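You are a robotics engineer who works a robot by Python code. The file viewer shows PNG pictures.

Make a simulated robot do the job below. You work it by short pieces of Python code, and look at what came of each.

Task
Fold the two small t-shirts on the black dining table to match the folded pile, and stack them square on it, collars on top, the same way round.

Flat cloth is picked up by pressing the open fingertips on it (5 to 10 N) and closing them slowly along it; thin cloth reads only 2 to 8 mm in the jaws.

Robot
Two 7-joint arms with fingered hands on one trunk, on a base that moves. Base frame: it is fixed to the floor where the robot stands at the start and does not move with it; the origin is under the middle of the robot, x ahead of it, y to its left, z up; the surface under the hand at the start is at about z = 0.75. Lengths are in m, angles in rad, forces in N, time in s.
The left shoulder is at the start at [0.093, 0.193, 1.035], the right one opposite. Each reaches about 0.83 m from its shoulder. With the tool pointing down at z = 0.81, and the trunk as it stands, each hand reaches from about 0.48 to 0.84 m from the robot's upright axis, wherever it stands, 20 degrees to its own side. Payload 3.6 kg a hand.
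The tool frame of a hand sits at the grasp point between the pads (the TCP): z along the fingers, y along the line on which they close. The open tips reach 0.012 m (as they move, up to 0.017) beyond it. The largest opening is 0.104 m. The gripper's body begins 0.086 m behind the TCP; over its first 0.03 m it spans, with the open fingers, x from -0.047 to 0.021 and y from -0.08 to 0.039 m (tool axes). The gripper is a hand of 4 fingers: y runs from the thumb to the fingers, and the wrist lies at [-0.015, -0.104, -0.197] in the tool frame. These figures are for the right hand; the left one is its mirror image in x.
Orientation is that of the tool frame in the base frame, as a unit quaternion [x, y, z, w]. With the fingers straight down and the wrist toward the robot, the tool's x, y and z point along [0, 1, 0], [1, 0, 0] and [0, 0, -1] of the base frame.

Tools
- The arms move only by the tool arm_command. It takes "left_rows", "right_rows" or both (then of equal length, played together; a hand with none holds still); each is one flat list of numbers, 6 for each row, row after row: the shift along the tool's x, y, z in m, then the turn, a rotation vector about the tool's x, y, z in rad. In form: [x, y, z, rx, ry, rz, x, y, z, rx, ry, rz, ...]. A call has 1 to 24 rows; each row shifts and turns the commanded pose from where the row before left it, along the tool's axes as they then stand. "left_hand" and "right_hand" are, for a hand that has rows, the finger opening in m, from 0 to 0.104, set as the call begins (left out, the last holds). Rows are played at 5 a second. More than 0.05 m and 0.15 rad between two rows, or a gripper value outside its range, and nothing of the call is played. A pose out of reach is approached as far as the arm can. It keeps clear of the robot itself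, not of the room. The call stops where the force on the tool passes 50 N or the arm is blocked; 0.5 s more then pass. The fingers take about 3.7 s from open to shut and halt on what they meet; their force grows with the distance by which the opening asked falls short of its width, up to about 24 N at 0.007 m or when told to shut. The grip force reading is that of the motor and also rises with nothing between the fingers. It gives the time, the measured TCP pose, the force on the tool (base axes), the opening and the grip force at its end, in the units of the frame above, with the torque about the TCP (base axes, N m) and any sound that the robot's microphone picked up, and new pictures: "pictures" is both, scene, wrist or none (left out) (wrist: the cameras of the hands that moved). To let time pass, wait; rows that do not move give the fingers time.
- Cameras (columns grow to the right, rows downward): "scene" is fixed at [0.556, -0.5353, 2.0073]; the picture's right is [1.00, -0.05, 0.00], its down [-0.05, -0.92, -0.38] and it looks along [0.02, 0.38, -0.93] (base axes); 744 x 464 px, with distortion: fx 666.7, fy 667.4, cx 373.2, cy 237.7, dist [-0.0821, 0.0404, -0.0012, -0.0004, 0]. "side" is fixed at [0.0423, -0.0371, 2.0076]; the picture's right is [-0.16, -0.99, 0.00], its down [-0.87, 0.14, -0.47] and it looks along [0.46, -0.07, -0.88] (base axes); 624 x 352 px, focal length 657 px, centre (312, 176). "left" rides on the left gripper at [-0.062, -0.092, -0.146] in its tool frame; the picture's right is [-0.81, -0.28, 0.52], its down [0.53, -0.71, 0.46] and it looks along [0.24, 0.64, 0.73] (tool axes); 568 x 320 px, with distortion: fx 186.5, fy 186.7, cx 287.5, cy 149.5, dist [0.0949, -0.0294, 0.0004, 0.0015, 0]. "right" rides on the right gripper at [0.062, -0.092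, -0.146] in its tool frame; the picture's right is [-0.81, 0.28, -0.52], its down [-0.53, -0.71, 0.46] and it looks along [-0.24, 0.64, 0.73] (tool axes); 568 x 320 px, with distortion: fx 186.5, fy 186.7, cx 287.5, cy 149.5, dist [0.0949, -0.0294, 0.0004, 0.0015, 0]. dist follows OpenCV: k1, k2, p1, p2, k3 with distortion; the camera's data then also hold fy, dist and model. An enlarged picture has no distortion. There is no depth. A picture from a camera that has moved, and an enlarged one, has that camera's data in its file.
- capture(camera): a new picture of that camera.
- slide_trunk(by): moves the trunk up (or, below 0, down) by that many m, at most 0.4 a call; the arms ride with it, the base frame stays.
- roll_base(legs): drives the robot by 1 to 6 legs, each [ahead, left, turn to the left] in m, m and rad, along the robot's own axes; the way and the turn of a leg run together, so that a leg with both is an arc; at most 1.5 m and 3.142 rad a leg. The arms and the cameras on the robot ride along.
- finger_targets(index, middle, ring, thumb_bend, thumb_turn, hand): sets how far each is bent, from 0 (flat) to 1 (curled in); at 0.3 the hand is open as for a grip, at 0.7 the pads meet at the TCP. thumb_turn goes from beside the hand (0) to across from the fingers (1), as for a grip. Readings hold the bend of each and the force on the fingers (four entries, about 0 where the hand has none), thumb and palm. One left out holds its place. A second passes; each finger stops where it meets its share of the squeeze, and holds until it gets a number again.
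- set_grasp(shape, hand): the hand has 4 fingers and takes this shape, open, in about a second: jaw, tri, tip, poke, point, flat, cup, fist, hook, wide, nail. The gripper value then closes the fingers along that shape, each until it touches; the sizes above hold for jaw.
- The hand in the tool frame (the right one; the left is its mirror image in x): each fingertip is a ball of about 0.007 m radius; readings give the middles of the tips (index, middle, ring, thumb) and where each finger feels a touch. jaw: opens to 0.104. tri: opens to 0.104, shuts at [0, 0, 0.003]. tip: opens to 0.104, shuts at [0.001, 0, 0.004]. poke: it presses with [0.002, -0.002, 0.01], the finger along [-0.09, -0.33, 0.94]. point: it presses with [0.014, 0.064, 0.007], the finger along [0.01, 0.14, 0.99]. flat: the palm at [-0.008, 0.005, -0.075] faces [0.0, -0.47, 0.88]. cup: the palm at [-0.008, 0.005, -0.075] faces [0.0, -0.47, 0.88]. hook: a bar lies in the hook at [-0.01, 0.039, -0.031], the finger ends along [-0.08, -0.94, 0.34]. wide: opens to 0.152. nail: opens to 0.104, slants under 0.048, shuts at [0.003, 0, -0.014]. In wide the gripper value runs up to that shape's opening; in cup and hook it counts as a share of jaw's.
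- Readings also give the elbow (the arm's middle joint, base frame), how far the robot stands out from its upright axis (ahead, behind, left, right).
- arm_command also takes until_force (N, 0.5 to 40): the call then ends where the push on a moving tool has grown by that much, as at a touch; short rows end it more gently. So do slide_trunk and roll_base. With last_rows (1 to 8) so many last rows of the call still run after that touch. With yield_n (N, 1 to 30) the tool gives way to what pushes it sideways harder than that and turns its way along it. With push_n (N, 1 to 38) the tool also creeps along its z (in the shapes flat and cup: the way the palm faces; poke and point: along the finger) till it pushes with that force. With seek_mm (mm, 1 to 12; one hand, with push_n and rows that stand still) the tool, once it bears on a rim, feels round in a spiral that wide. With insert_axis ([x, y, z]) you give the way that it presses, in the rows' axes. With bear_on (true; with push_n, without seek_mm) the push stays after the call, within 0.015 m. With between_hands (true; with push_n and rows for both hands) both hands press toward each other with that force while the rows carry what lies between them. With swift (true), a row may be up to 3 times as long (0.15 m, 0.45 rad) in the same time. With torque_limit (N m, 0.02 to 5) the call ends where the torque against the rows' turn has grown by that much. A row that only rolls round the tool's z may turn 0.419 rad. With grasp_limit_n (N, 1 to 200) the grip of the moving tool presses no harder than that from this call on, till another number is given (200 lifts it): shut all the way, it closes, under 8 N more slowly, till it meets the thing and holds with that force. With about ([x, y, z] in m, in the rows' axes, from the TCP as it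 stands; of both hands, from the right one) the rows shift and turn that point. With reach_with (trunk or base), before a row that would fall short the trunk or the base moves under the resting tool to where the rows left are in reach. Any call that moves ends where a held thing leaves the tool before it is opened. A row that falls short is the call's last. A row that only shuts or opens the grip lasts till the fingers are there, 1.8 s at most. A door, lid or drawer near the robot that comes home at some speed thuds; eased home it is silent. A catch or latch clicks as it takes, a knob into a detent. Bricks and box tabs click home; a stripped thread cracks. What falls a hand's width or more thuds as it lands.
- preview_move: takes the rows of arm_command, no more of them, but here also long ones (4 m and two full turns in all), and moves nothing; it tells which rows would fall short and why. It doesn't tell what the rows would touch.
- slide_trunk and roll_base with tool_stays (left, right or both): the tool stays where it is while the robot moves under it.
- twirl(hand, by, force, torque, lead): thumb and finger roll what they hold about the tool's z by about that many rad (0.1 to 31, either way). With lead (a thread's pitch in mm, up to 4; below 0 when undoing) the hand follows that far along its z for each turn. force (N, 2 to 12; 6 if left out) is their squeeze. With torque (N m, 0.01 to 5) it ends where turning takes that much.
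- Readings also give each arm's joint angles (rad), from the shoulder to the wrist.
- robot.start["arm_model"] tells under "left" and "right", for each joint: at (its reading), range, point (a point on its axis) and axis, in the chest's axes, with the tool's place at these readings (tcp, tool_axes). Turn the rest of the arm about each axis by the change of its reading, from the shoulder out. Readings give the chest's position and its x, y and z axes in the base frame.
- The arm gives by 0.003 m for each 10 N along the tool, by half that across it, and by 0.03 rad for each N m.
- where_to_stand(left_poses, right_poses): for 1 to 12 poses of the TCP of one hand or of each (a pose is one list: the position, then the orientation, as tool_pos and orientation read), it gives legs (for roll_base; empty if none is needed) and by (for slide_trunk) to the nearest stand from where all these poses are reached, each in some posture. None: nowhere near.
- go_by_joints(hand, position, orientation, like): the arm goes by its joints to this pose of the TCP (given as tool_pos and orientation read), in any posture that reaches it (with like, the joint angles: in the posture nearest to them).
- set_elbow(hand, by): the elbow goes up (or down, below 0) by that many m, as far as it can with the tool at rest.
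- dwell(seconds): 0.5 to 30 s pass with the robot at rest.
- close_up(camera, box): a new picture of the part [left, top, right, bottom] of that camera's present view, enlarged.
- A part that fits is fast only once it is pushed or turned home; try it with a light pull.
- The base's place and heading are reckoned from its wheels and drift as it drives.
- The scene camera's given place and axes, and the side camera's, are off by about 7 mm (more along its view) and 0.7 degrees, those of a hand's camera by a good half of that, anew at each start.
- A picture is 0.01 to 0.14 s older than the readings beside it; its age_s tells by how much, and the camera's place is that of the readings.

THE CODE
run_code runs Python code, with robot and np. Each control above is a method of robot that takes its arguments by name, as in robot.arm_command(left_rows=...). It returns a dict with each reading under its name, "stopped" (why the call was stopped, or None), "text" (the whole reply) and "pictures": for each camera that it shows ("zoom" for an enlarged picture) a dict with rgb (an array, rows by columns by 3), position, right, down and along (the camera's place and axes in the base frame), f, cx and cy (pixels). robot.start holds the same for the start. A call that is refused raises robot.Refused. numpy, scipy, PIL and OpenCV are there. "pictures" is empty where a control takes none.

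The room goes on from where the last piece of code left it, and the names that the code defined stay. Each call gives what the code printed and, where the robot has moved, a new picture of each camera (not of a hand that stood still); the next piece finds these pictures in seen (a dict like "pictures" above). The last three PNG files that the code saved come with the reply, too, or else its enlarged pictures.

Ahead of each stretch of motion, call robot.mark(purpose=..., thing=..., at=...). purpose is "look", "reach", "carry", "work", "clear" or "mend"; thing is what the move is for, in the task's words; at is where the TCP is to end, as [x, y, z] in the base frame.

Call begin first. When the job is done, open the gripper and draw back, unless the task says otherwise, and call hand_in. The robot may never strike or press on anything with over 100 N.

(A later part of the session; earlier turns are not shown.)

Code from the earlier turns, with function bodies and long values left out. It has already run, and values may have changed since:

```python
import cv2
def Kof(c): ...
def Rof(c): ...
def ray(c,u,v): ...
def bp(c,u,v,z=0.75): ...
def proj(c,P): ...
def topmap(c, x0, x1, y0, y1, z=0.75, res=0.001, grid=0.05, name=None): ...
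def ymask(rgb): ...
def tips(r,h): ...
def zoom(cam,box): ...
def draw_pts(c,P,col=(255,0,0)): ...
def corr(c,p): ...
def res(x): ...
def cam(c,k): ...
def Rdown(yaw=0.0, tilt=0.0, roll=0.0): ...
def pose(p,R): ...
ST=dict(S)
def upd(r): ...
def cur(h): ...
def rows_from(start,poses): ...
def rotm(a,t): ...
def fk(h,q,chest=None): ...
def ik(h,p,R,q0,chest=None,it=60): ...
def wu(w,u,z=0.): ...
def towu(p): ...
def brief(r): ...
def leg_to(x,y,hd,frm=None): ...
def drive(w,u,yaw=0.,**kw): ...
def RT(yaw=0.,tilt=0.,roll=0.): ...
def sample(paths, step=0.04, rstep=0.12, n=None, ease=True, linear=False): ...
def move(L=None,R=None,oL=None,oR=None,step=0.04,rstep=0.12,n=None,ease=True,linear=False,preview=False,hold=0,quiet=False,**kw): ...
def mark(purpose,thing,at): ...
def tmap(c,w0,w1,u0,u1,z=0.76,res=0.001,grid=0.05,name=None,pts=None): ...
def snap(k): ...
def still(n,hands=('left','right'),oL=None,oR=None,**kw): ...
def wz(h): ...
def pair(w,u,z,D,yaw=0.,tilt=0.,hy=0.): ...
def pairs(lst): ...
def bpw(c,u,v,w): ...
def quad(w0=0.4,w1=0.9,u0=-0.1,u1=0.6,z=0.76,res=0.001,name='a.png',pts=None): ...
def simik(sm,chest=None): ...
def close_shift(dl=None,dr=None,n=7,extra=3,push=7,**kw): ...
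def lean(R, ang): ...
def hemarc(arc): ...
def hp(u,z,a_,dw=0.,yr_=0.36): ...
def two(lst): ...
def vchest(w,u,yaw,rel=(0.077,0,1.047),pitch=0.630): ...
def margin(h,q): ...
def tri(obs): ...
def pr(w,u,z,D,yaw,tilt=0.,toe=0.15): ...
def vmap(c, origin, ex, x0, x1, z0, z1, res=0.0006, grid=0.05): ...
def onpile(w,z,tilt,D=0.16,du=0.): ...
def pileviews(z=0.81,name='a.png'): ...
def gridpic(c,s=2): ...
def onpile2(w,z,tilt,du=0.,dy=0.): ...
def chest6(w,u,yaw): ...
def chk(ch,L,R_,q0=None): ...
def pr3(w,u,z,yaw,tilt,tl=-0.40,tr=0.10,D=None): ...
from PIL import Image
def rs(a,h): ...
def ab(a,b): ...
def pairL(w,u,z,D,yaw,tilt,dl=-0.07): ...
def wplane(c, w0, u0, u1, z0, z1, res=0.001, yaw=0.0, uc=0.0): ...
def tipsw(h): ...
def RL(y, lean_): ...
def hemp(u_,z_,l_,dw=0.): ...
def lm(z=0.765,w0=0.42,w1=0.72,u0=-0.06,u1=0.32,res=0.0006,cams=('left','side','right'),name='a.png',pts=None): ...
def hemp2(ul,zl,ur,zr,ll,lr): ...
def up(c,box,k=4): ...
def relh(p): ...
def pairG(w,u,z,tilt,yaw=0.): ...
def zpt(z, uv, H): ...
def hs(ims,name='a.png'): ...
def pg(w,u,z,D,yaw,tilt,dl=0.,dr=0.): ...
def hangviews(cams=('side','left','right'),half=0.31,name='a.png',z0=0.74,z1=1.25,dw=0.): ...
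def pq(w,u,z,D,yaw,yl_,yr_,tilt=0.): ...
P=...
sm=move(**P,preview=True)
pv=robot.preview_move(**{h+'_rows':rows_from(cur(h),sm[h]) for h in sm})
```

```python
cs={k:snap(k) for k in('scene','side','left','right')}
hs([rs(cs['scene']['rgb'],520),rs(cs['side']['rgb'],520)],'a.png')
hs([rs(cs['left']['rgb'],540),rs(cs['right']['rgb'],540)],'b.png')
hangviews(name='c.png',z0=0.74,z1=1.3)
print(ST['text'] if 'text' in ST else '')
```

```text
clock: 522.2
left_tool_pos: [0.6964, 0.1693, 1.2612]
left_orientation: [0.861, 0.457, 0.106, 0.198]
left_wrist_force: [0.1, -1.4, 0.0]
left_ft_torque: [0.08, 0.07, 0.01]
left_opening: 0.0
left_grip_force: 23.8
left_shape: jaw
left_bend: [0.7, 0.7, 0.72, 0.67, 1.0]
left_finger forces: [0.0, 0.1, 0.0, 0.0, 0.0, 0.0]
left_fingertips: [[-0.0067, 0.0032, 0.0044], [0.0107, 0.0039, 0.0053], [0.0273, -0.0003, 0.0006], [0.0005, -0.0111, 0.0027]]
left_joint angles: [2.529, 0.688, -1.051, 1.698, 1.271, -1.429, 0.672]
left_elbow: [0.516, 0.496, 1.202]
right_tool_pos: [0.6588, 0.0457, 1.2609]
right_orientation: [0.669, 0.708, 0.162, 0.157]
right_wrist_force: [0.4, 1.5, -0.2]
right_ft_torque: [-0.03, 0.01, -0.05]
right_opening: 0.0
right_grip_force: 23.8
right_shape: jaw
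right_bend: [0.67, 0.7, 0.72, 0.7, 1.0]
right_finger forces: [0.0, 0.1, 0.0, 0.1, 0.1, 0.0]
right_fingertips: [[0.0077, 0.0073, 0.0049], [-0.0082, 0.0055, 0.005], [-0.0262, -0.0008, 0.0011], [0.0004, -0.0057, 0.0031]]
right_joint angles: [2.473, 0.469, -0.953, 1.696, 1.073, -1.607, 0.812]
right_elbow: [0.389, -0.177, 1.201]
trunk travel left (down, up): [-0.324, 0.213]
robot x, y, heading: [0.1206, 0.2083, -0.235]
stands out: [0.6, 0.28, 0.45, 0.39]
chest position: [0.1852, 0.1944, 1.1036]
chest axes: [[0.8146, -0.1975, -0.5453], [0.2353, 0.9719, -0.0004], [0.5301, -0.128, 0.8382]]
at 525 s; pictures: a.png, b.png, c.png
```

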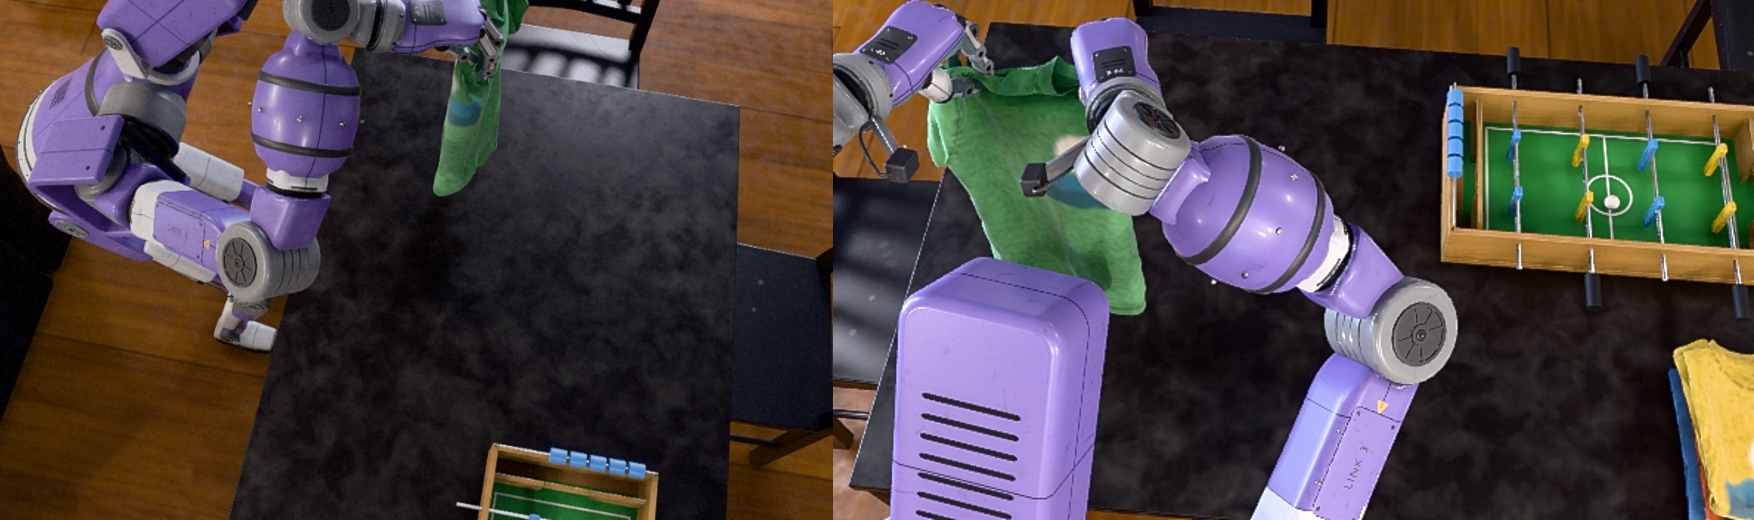

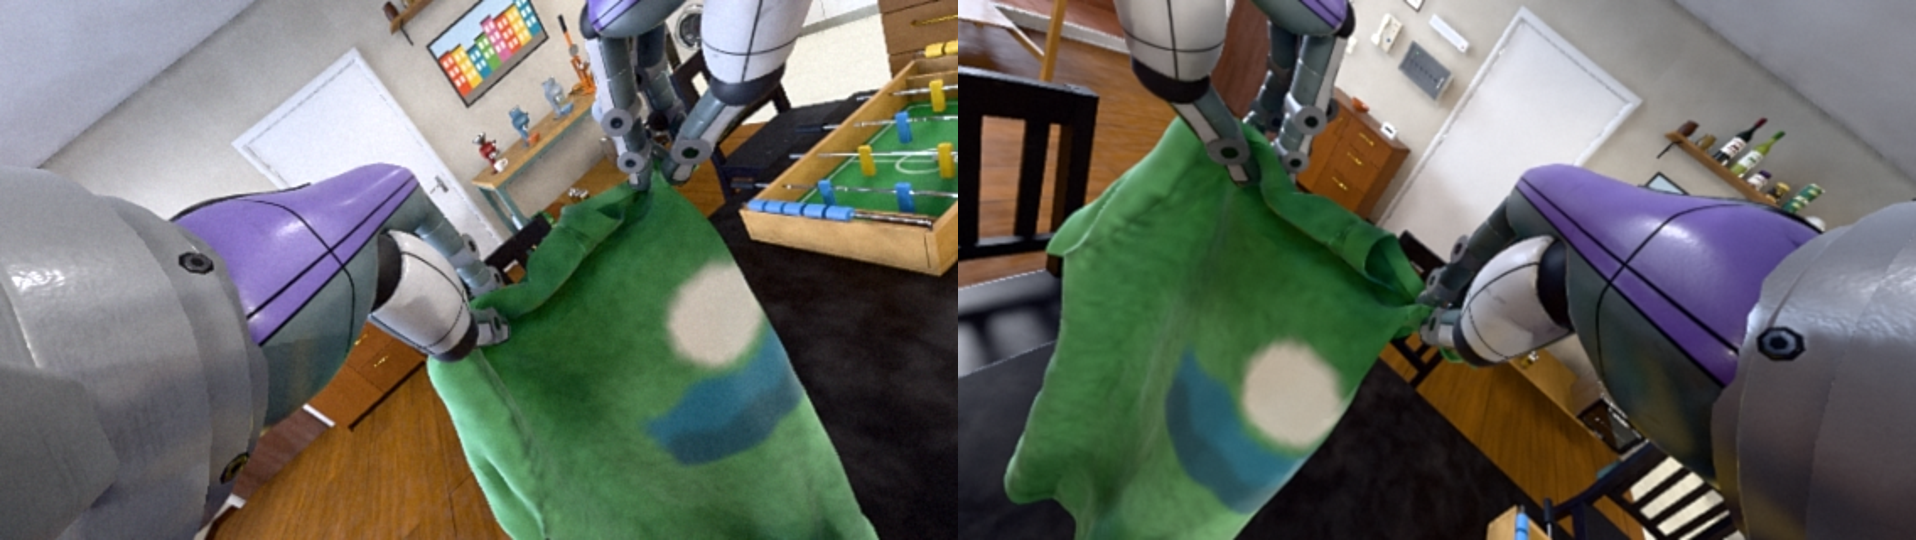

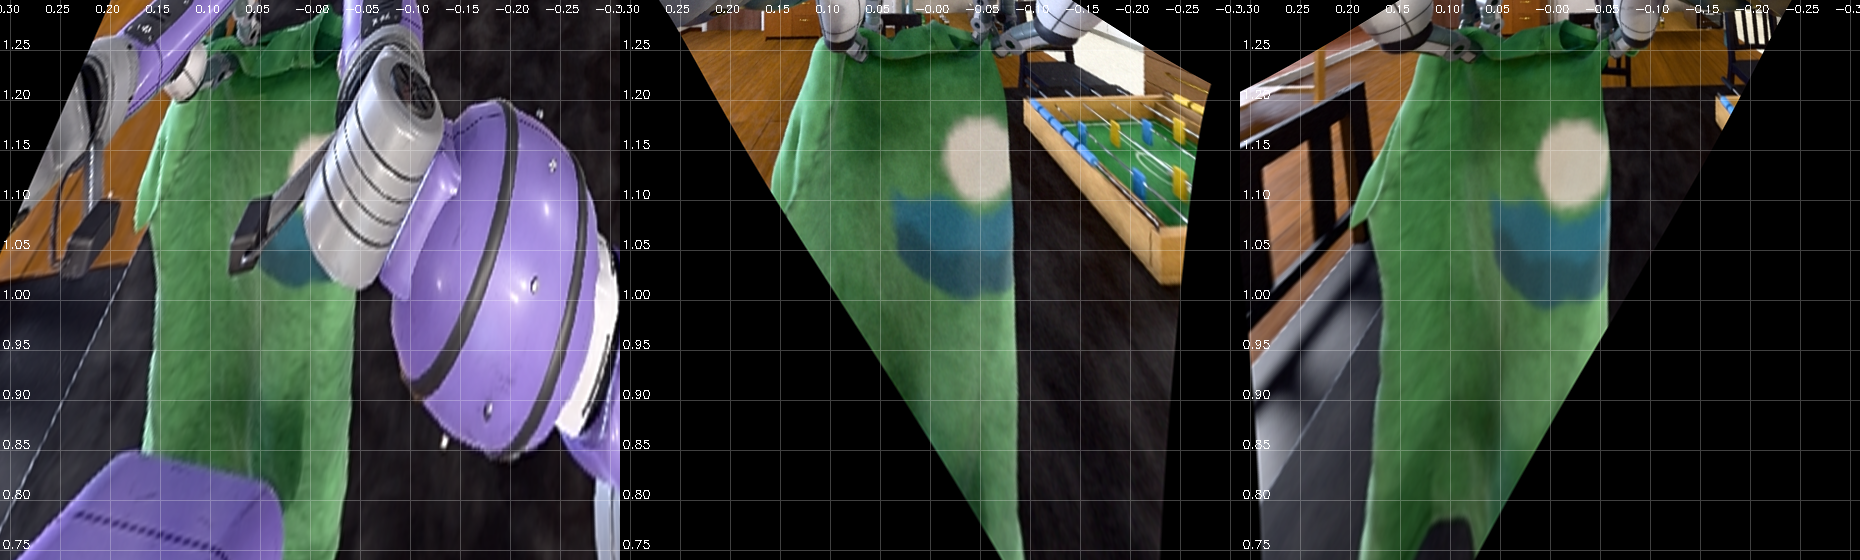

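```python
Dg=0.125
def G(w,u,z,yaw,tilt): return pg(w,u,z,Dg,yaw,tilt,-0.35,0.30)
lay=[G(0.71,0.29,1.262,0.22,0.5),G(0.765,0.305,1.235,0.45,0.55),G(0.75,0.298,1.195,0.5,0.5),G(0.655,0.245,1.09,0.5,0.33),G(0.545,0.185,0.975,0.5,0.12)]
sm=move(**two(lay),preview=True)
print(chk(chest6(0.07,0.235,0),[x[0] for x in lay],[x[1] for x in lay]))
```

```text
N 16 ['every row is in reach']
['left 0.50 0.47 0.42 0.32 0.26', 'right 0.58 0.56 0.62 0.77 0.42']
at 525 s; pictures: scene, side
```

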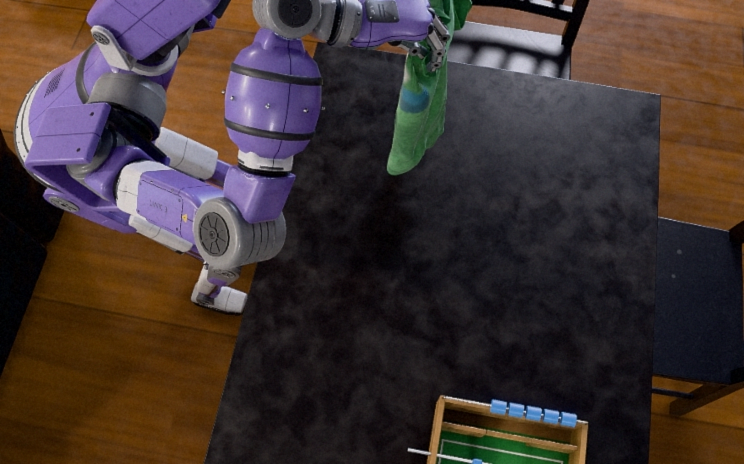

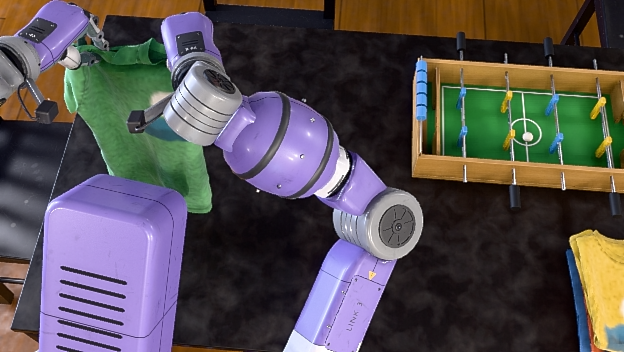

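```python
mark('mend','green t-shirt: lay its lower part down to reach the hem corner',wu(0.545,0.185,0.975))
r=move(**two(lay),step=0.033)
quad(0.42,0.92,0.0,0.6,z=0.765,res=0.0009)
```

```text
stopped: None | t 529.5 | base [0.1206, 0.2085, -0.235] | chest [0.1853, 0.1943, 1.1037]
  left wu [0.5152 0.2396] z 0.9743 yawT 0.15 F [0.6, -1.2, -0.9] open 0.0 grip 24.1 ff [0.1, 0.0, 0.0, 0.1, 0.0, 0.1] q [2.48, 0.39, -1.63, 2.26, 1.15, -1.75, 1.97]
  right wu [0.5749 0.1301] z 0.9749 yawT 0.80 F [0.0, 1.4, 0.0] open 0.0 grip 23.6 ff [0.1, 0.1, 0.1, 0.1, 0.0, 0.0] q [1.79, 0.91, -0.9, 2.09, 1.34, -1.27, 0.29]
at 530 s; pictures: scene, right, left, side, a.png
```

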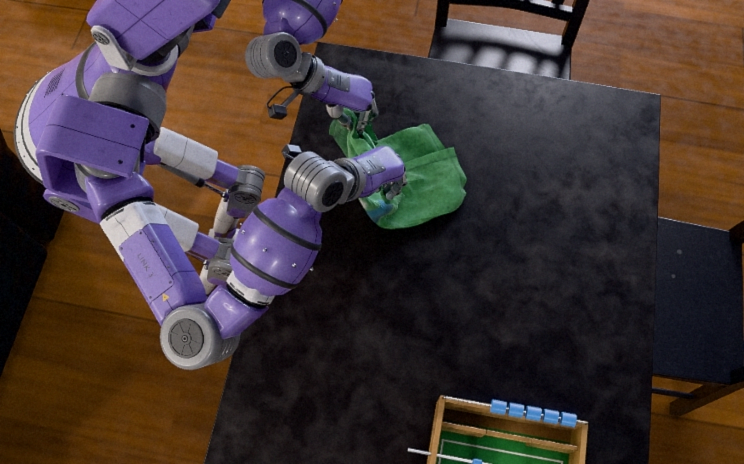

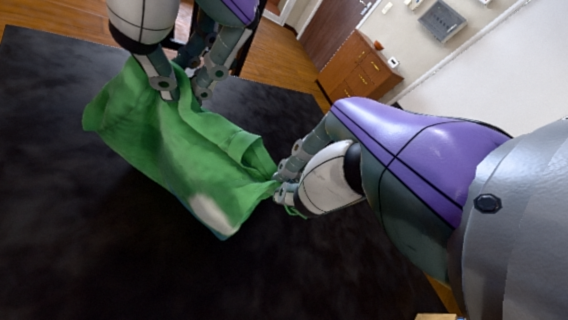

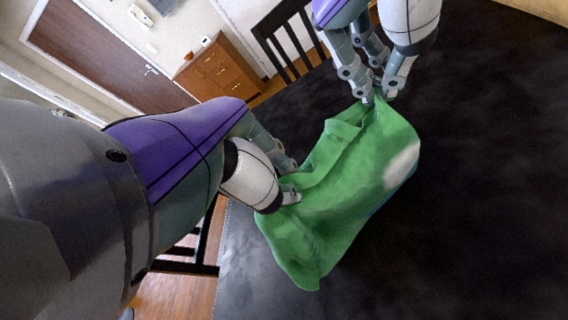

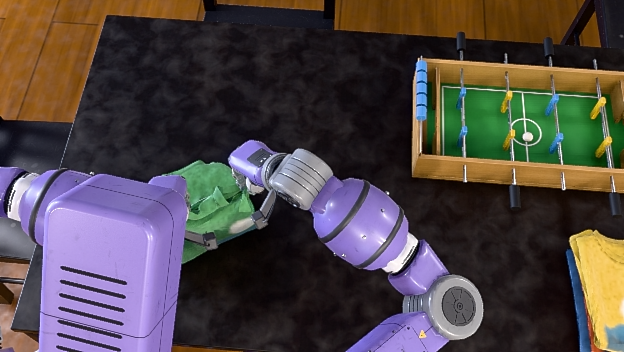

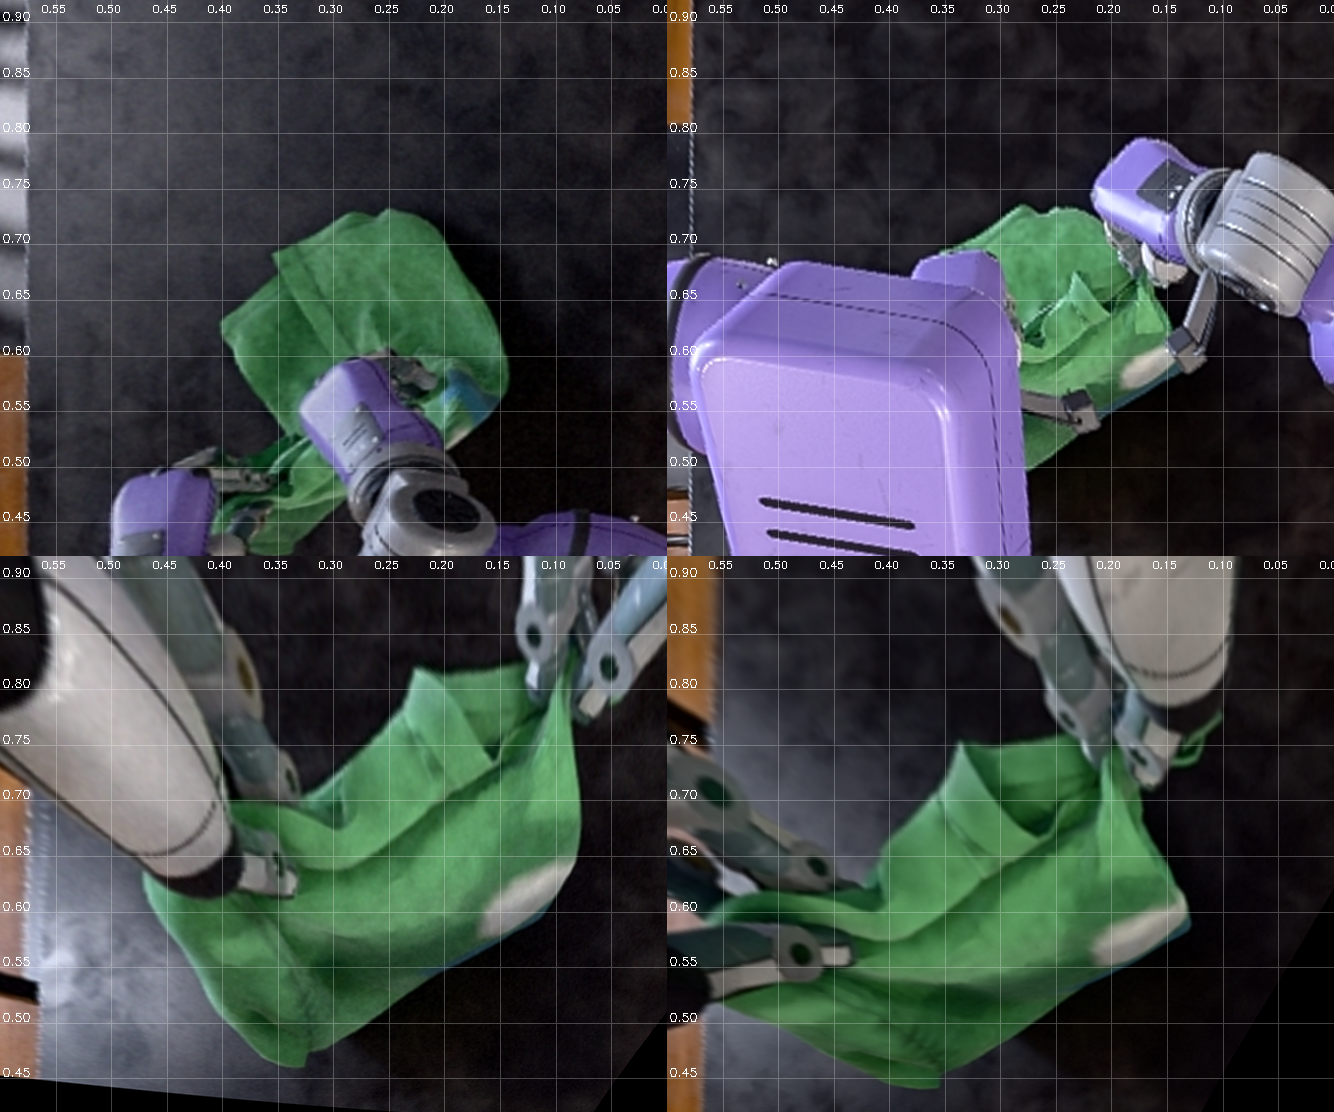

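```python
z=zoom('scene',[370,110,480,235]); zc=cam(z,'zoom')
Image.fromarray(np.hstack([rs(z['rgb'],700),rs(tmap(zc,0.55,0.77,0.13,0.43,z=0.762,res=0.0004,grid=0.02),700)])).save('a.png')
```

```text
Traceback (most recent call last):
  File "code159", line 2, in <module>
    z=zoom('scene',[370,110,480,235]); zc=cam(z,'zoom')
                                          ~~~^^^^^^^^^^
  File "code7", line 2, in cam
    def cam(c,k): return corr(c,CP[k])
                                ~~^^^
KeyError: 'zoom'
at 530 s; pictures: 776_zoom.png
```

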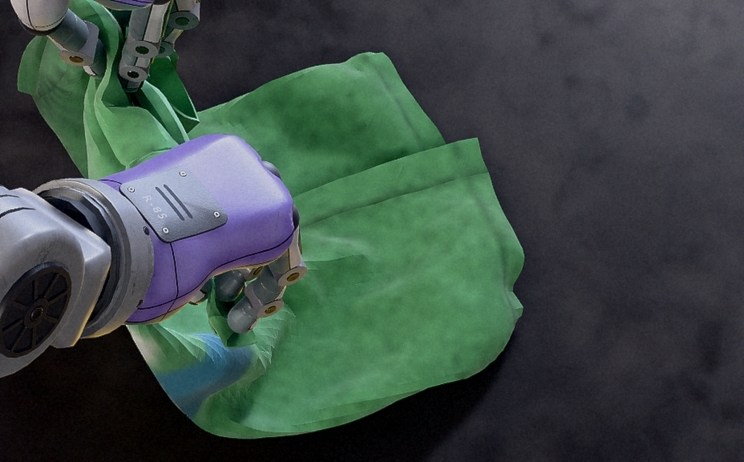

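```python
z=zoom('scene',[375,105,485,225]); 
print({k:z[k] for k in z if k!='rgb'})
c0=robot.capture(camera='scene')['pictures']['scene']; print({k:c0[k] for k in c0 if k!='rgb'})
zc=cam(z,'scene')
Image.fromarray(np.hstack([rs(tmap(zc,0.55,0.77,0.15,0.43,z=0.762,res=0.0003,grid=0.02),730),rs(tmap(snap('scene'),0.55,0.77,0.15,0.43,z=0.762,res=0.0003,grid=0.02),730)])).save('a.png')
```

```text
{'position': array([ 0.556 , -0.5353,  2.0073]), 'right': array([ 0.9985, -0.0549,  0.    ]), 'down': array([-0.0508, -0.9249, -0.3769]), 'along': array([ 0.0207,  0.3763, -0.9263]), 'f': 2554.5, 'cx': 153.1, 'cy': 510.4, 'age_s': 0.085}
{'position': array([ 0.556 , -0.5353,  2.0073]), 'right': array([ 0.9985, -0.0549,  0.    ]), 'down': array([-0.0508, -0.9249, -0.3769]), 'along': array([ 0.0207,  0.3763, -0.9263]), 'f': 666.7, 'cx': 373.2, 'cy': 237.7, 'fy': 667.4, 'dist': array([-0.0821,  0.0404, -0.0012, -0.0004,  0.    ]), 'model': 'radial', 'age_s': 0.085}
at 530 s; pictures: a.png
```

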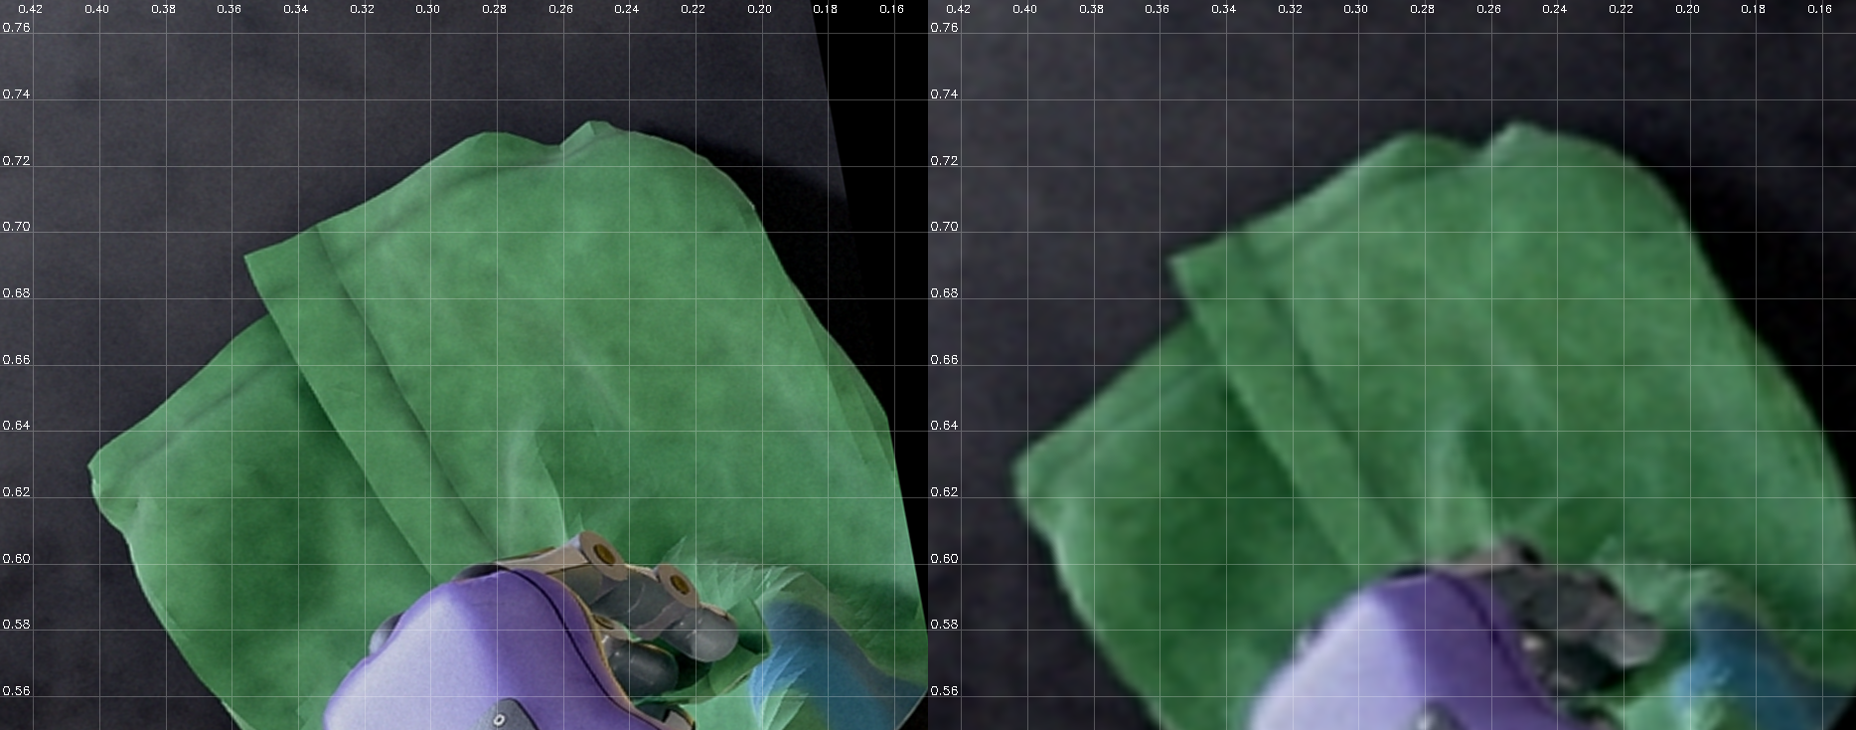

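```python
mark('mend','green t-shirt: free hem corner',wu(0.695,0.333,0.765))
r=still(3,hands=('left',),oL=0.034)
L=[(wu(0.545,0.30,0.985),RT(-0.15,0.08)),(wu(0.635,0.35,0.93),RT(-0.7,0.03)),(wu(0.690,0.336,0.82),RT(-1.0,0.0))]
r=move(L=L)
print(tipsw('left'))
cl=snap('left'); z=zoom('scene',[375,105,485,225]); zc=cam(z,'scene')
Image.fromarray(np.hstack([tmap(c_,0.57,0.78,0.20,0.45,z=0.762,res=0.0003,grid=0.02) for c_ in(cl,zc)])).save('a.png')
```

```text
stopped: None | t 532.2 | base [0.1206, 0.2085, -0.235] | chest [0.1852, 0.1942, 1.1037]
  left wu [0.5156 0.2398] z 0.9746 yawT 0.15 F [0.2, -0.4, -0.1] open 0.0339 grip 0.1 ff [0.1, 0.1, 0.1, 0.0, 0.0, 0.1] q [2.48, 0.39, -1.63, 2.25, 1.15, -1.75, 1.96]
  right wu [0.5753 0.1298] z 0.9751 yawT 0.80 F [0.3, 0.6, -0.2] open 0.0 grip 23.6 ff [0.1, 0.0, 0.0, 0.0, 0.1, 0.1] q [1.79, 0.91, -0.9, 2.09, 1.34, -1.28, 0.29]
stopped: None | t 535.5 | base [0.1206, 0.2085, -0.235] | chest [0.1854, 0.1942, 1.1027]
  left wu [0.6894 0.3348] z 0.8198 yawT -1.00 F [-0.3, -0.4, 0.3] open 0.0339 grip 0.1 ff [0.0, 0.0, 0.0, 0.0, 0.0, 0.0] q [2.01, 0.66, -1.58, 1.37, 1.72, -0.84, -0.39]
  right wu [0.5753 0.13  ] z 0.9752 yawT 0.80 F [0.2, 0.7, -0.4] open 0.0 grip 23.4 ff [0.1, 0.1, 0.0, 0.0, 0.0, 0.0] q [1.79, 0.91, -0.9, 2.09, 1.35, -1.28, 0.29]
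[[0.697, 0.311, 0.815], [0.711, 0.321, 0.815], [0.726, 0.329, 0.82], [0.676, 0.356, 0.817]]
at 535 s; pictures: scene, left, side, a.png
```

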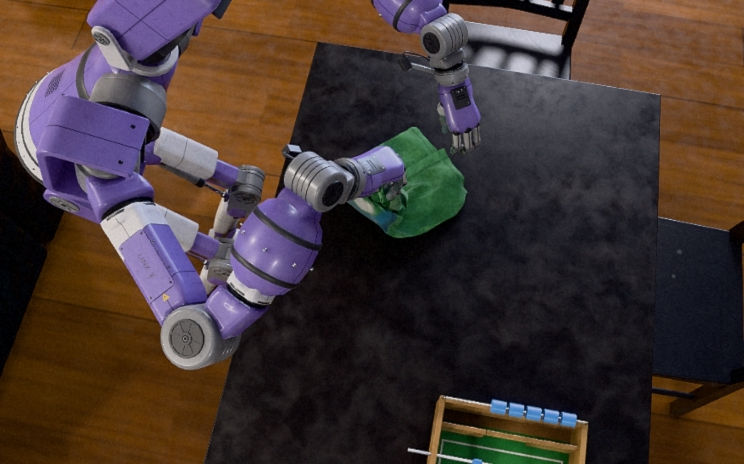

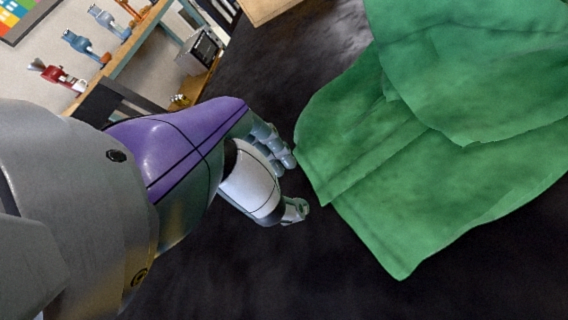

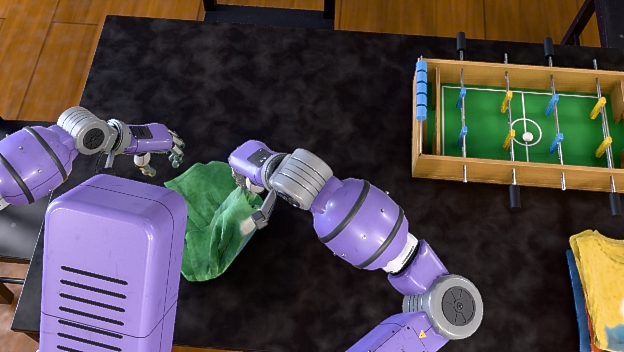

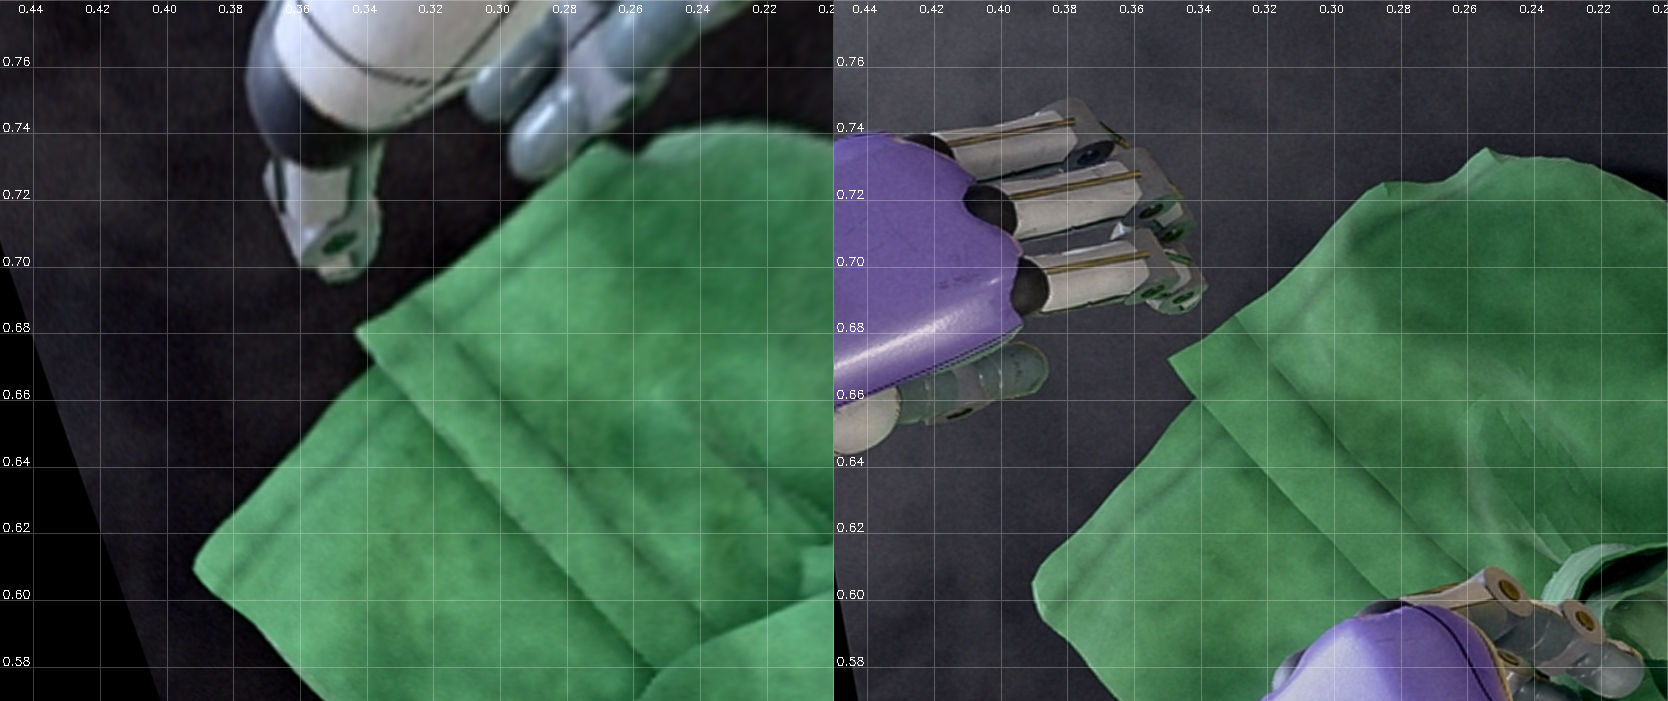

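```python
zl=cam(zoom('left',[270,120,390,240]),'left'); zs=cam(zoom('scene',[405,120,475,190]),'scene')
print(zl['rgb'].shape,zs['rgb'].shape)
def gridim(c,k=1.5):
    a=np.array(Image.fromarray(c['rgb']).resize((int(c['rgb'].shape[1]*k),int(c['rgb'].shape[0]*k)),Image.BICUBIC))
    for x in range(0,c['rgb'].shape[1],50):
        cv2.line(a,(int(x*k),0),(int(x*k),8),(255,255,255),1); cv2.putText(a,str(x),(int(x*k)+2,18),0,0.35,(255,255,255))
    for y in range(0,c['rgb'].shape[0],50):
        cv2.line(a,(0,int(y*k)),(8,int(y*k)),(255,255,255),1); cv2.putText(a,str(y),(10,int(y*k)+4),0,0.35,(255,255,255))
    return a
Image.fromarray(gridim(zl,2)).save('a.png'); Image.fromarray(gridim(zs,2)).save('b.png')
```

```text
(319, 568, 3) (462, 744, 3)
at 535 s; pictures: a.png, b.png
```

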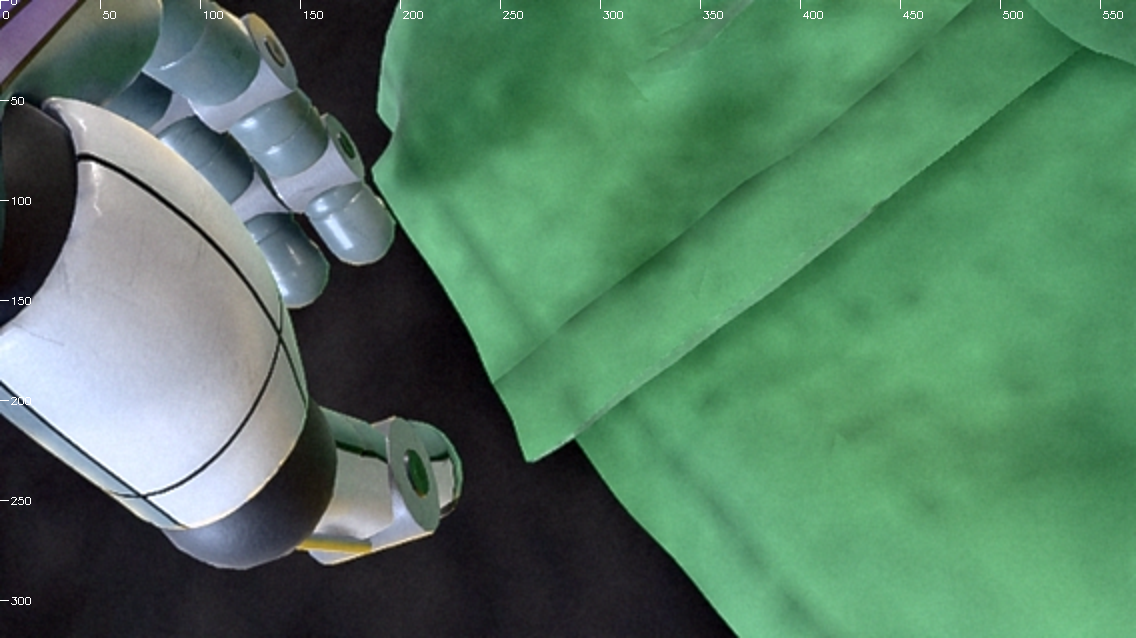

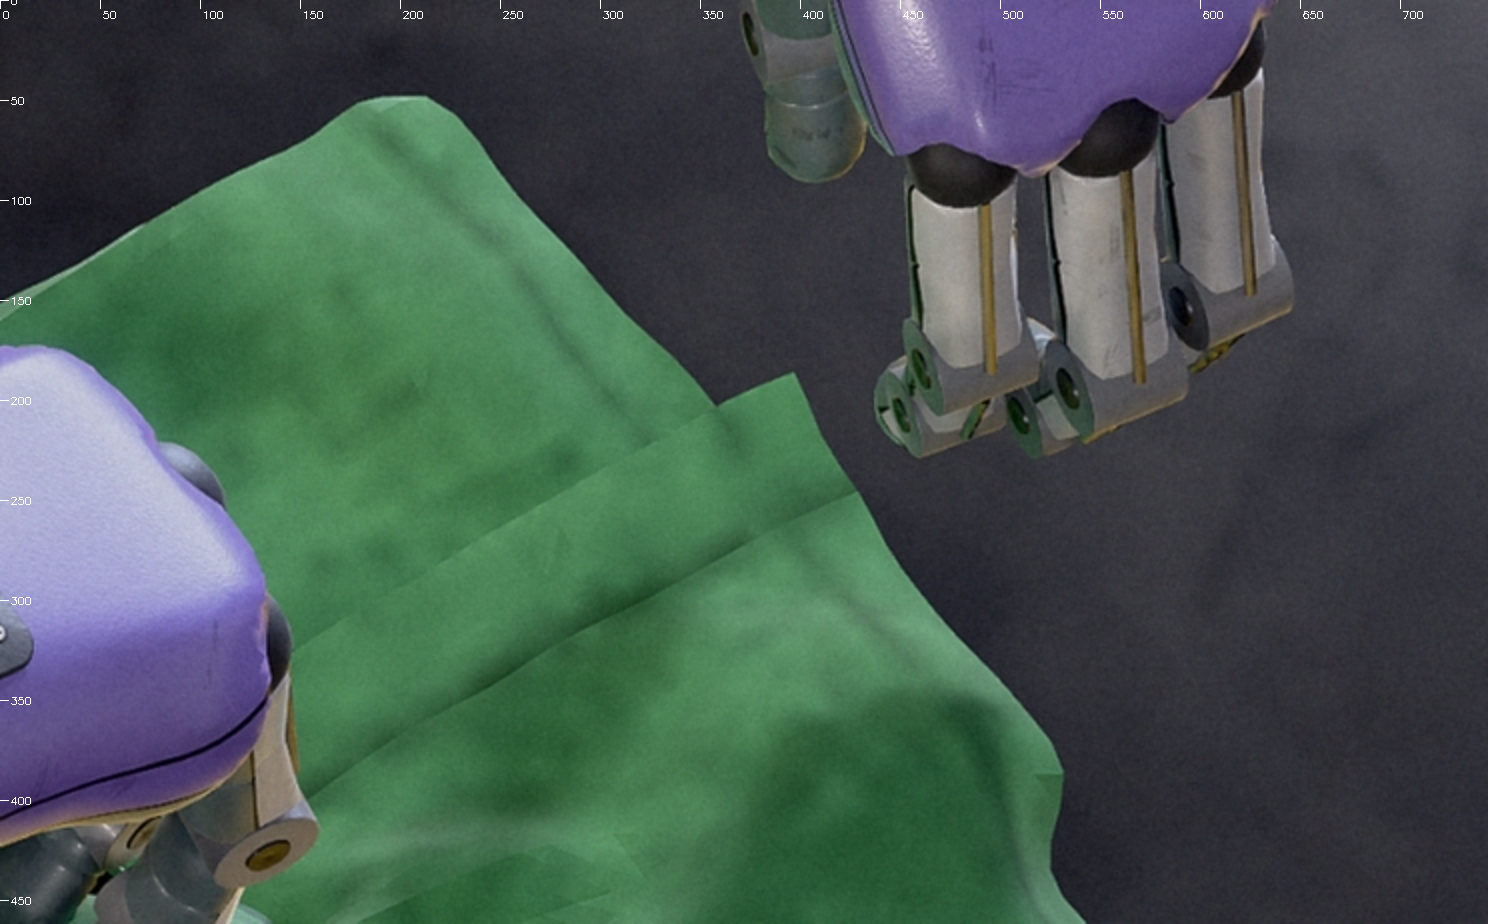

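```python
for nm,a,b in[('corner',(265,231),(397,186.5)),('seam',(247,191.5),(429,246)),('bump',(186,87),(531,386)),('cross',(288,219),(359,202))]:
    print(nm,tri([(zl,a),(zs,b)]))
def onz(c,uv,z):
    d=ray(c,*uv); p=np.array(c['position']); q=p+d*(z-p[2])/d[2]; return towu(q).round(4)
for z_ in(0.758,0.765,0.772):
    print(z_,[onz(zl,a,z_) for a in[(265,231),(247,191.5),(228,150),(288,219),(330,273),(368,318)]])
    print('   ',[onz(zs,a,z_) for a in[(397,186.5),(429,246),(460,298),(359,202),(300,143),(235,62)]])
```

```text
corner (array([0.6741, 0.3447, 0.772 ]), array([3.8, 4.8]))
seam (array([0.6873, 0.3278, 0.7668]), array([3.1, 4.2]))
bump (array([0.7256, 0.2785, 0.7754]), array([1.9, 3.1]))
cross (array([0.6641, 0.3383, 0.7707]), array([7.5, 9.2]))
0.758 [array([0.6817, 0.3427]), array([0.6929, 0.3259]), array([0.7063, 0.306 ]), array([0.672 , 0.3367]), array([0.6525, 0.356 ]), array([0.6377, 0.3695])]
    [array([0.6729, 0.352 ]), array([0.6863, 0.3319]), array([0.6989, 0.3148]), array([0.6615, 0.344 ]), array([0.6392, 0.3624]), array([0.6133, 0.389 ])]
0.765 [array([0.6786, 0.344 ]), array([0.6895, 0.3278]), array([0.7024, 0.3085]), array([0.6692, 0.3382]), array([0.6504, 0.3569]), array([0.6361, 0.37  ])]
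    [array([0.6728, 0.3479]), array([0.6862, 0.3279]), array([0.6987, 0.3109]), array([0.6615, 0.3399]), array([0.6393, 0.3582]), array([0.6136, 0.3847])]
0.772 [array([0.6756, 0.3454]), array([0.686 , 0.3297]), array([0.6985, 0.3111]), array([0.6665, 0.3397]), array([0.6484, 0.3577]), array([0.6345, 0.3704])]
    [array([0.6728, 0.3437]), array([0.686 , 0.3239]), array([0.6985, 0.3069]), array([0.6615, 0.3358]), array([0.6394, 0.354 ]), array([0.6138, 0.3804])]
at 535 s; pictures: none, as the robot has not moved
```

```python
mark('mend','green t-shirt: free hem corner',wu(0.6164,0.3445,0.765))
r=move(L=[(wu(0.635,0.343,0.805),RT(-0.84,0.0)),(wu(0.6164,0.3445,0.779),RT(-0.78,0.0))],step=0.025,quiet=True)
print(tipsw('left'))
r=still(6,hands=('left',),push_n=7)
print(tipsw('left'))
Image.fromarray(tmap(snap('left'),0.52,0.73,0.22,0.47,z=0.76,res=0.0003,grid=0.02)).save('a.png')
```

```text
[[0.63, 0.324, 0.775], [0.642, 0.337, 0.775], [0.654, 0.348, 0.78], [0.6, 0.363, 0.777]]
stopped: None | t 538.4 | base [0.1206, 0.2085, -0.235] | chest [0.1849, 0.1942, 1.104]
  left wu [0.617  0.3446] z 0.764 yawT -0.78 F [-0.5, 0.2, 3.1] open 0.0339 grip 0.2 ff [0.1, 0.0, 0.0, 0.0, 0.0, 0.0] q [1.96, 0.84, -1.74, 1.78, 1.19, -0.67, 0.3]
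  right wu [0.575  0.1298] z 0.9753 yawT 0.80 F [0.2, 0.5, -0.3] open 0.0 grip 23.7 ff [0.0, 0.1, 0.0, 0.0, 0.0, 0.0] q [1.79, 0.91, -0.9, 2.09, 1.34, -1.27, 0.29]
[[0.63, 0.323, 0.76], [0.642, 0.336, 0.759], [0.654, 0.347, 0.764], [0.6, 0.362, 0.761]]
at 538 s; pictures: scene, left, side, a.png
```

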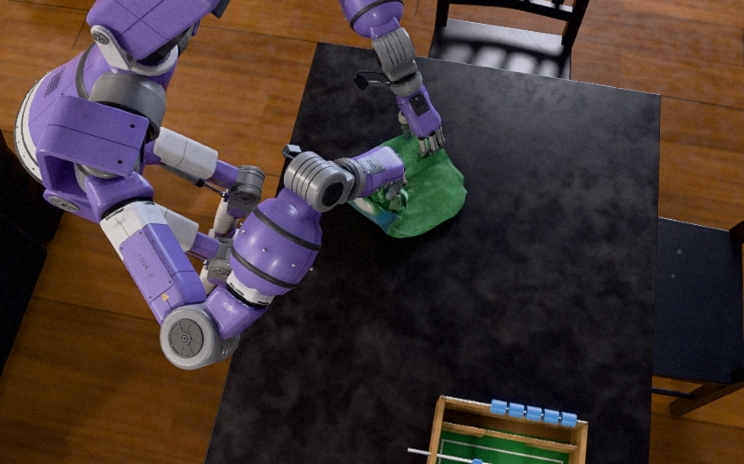

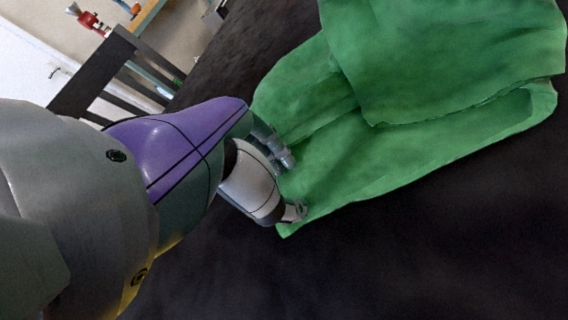

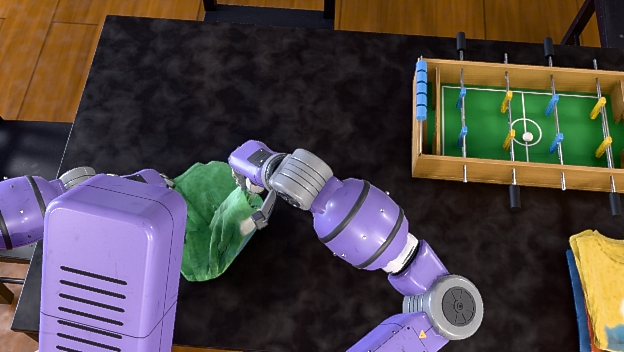

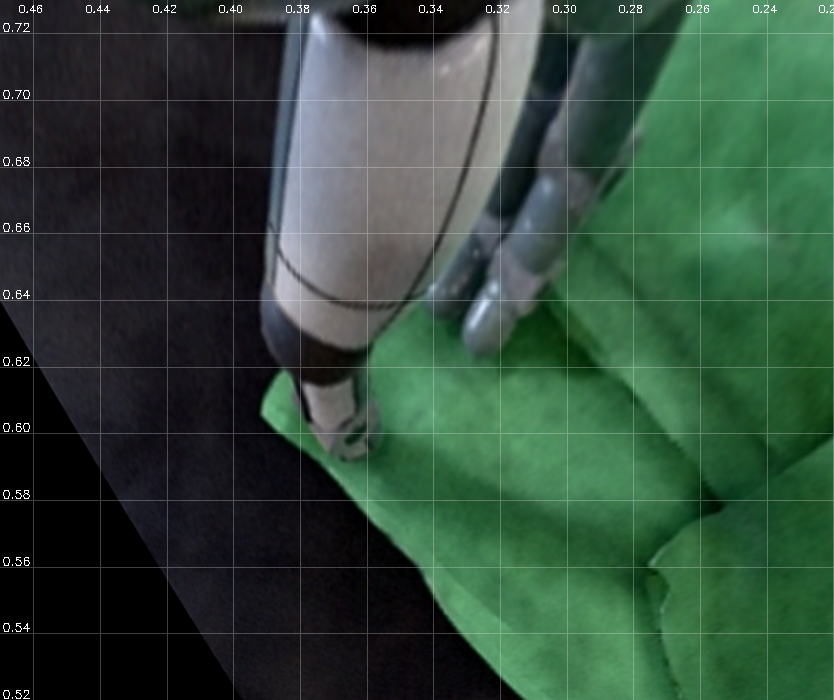

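```python
r=still(4,hands=('left',),oL=0.0,push_n=7)
La=[(wu(0.617,0.355,0.815),RT(-0.78,0.0)),(wu(0.625,0.42,0.96),RT(-0.7,0.1)),(wu(0.69,0.475,1.09),RT(-0.6,0.3)),(wu(0.75,0.48,1.125),RT(-0.55,0.4))]
Ra=[(wu(0.575,0.128,0.98),RT(0.8,0.12)),(wu(0.60,0.10,1.02),RT(0.65,0.2)),(wu(0.665,0.065,1.075),RT(0.5,0.33)),(wu(0.715,0.055,1.095),RT(0.4,0.4))]
sm=move(L=La,R=Ra,preview=True)
mark('mend','green t-shirt: lift by hem and collar so the folded half falls open',wu(0.75,0.48,1.125))
r=move(L=La,R=Ra,step=0.033)
hangviews(half=0.31,z0=0.72,z1=1.17)
```

```text
stopped: None | t 541.2 | base [0.1206, 0.2085, -0.235] | chest [0.1848, 0.1942, 1.104]
  left wu [0.6183 0.3445] z 0.7643 yawT -0.78 F [0.1, 0.1, 7.3] open 0.0 grip 24.3 ff [0.0, 0.0, 0.0, 0.1, 0.0, 0.0] q [1.96, 0.84, -1.74, 1.77, 1.19, -0.66, 0.29]
  right wu [0.5749 0.1298] z 0.9753 yawT 0.80 F [0.5, 0.4, -0.1] open 0.0 grip 23.6 ff [0.0, 0.0, 0.1, 0.0, 0.0, 0.0] q [1.79, 0.91, -0.9, 2.09, 1.34, -1.27, 0.29]
N 13 ['every row is in reach']
stopped: None | t 544.9 | base [0.1206, 0.2085, -0.235] | chest [0.1851, 0.1943, 1.1043]
  left wu [0.7494 0.4796] z 1.1218 yawT -0.55 F [-0.3, -1.1, -0.1] open 0.0 grip 24.0 ff [0.0, 0.1, 0.0, 0.0, 0.1, 0.0] q [2.39, 0.92, -1.39, 1.29, 1.78, -0.94, -0.18]
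  right wu [0.7155 0.0555] z 1.0951 yawT 0.40 F [0.4, 1.1, -0.2] open 0.0 grip 24.0 ff [0.1, 0.0, 0.0, 0.0, 0.0, 0.0] q [1.97, 0.84, -0.83, 1.7, 1.14, -1.2, 0.35]
at 547 s; pictures: scene, right, left, side, a.png
```

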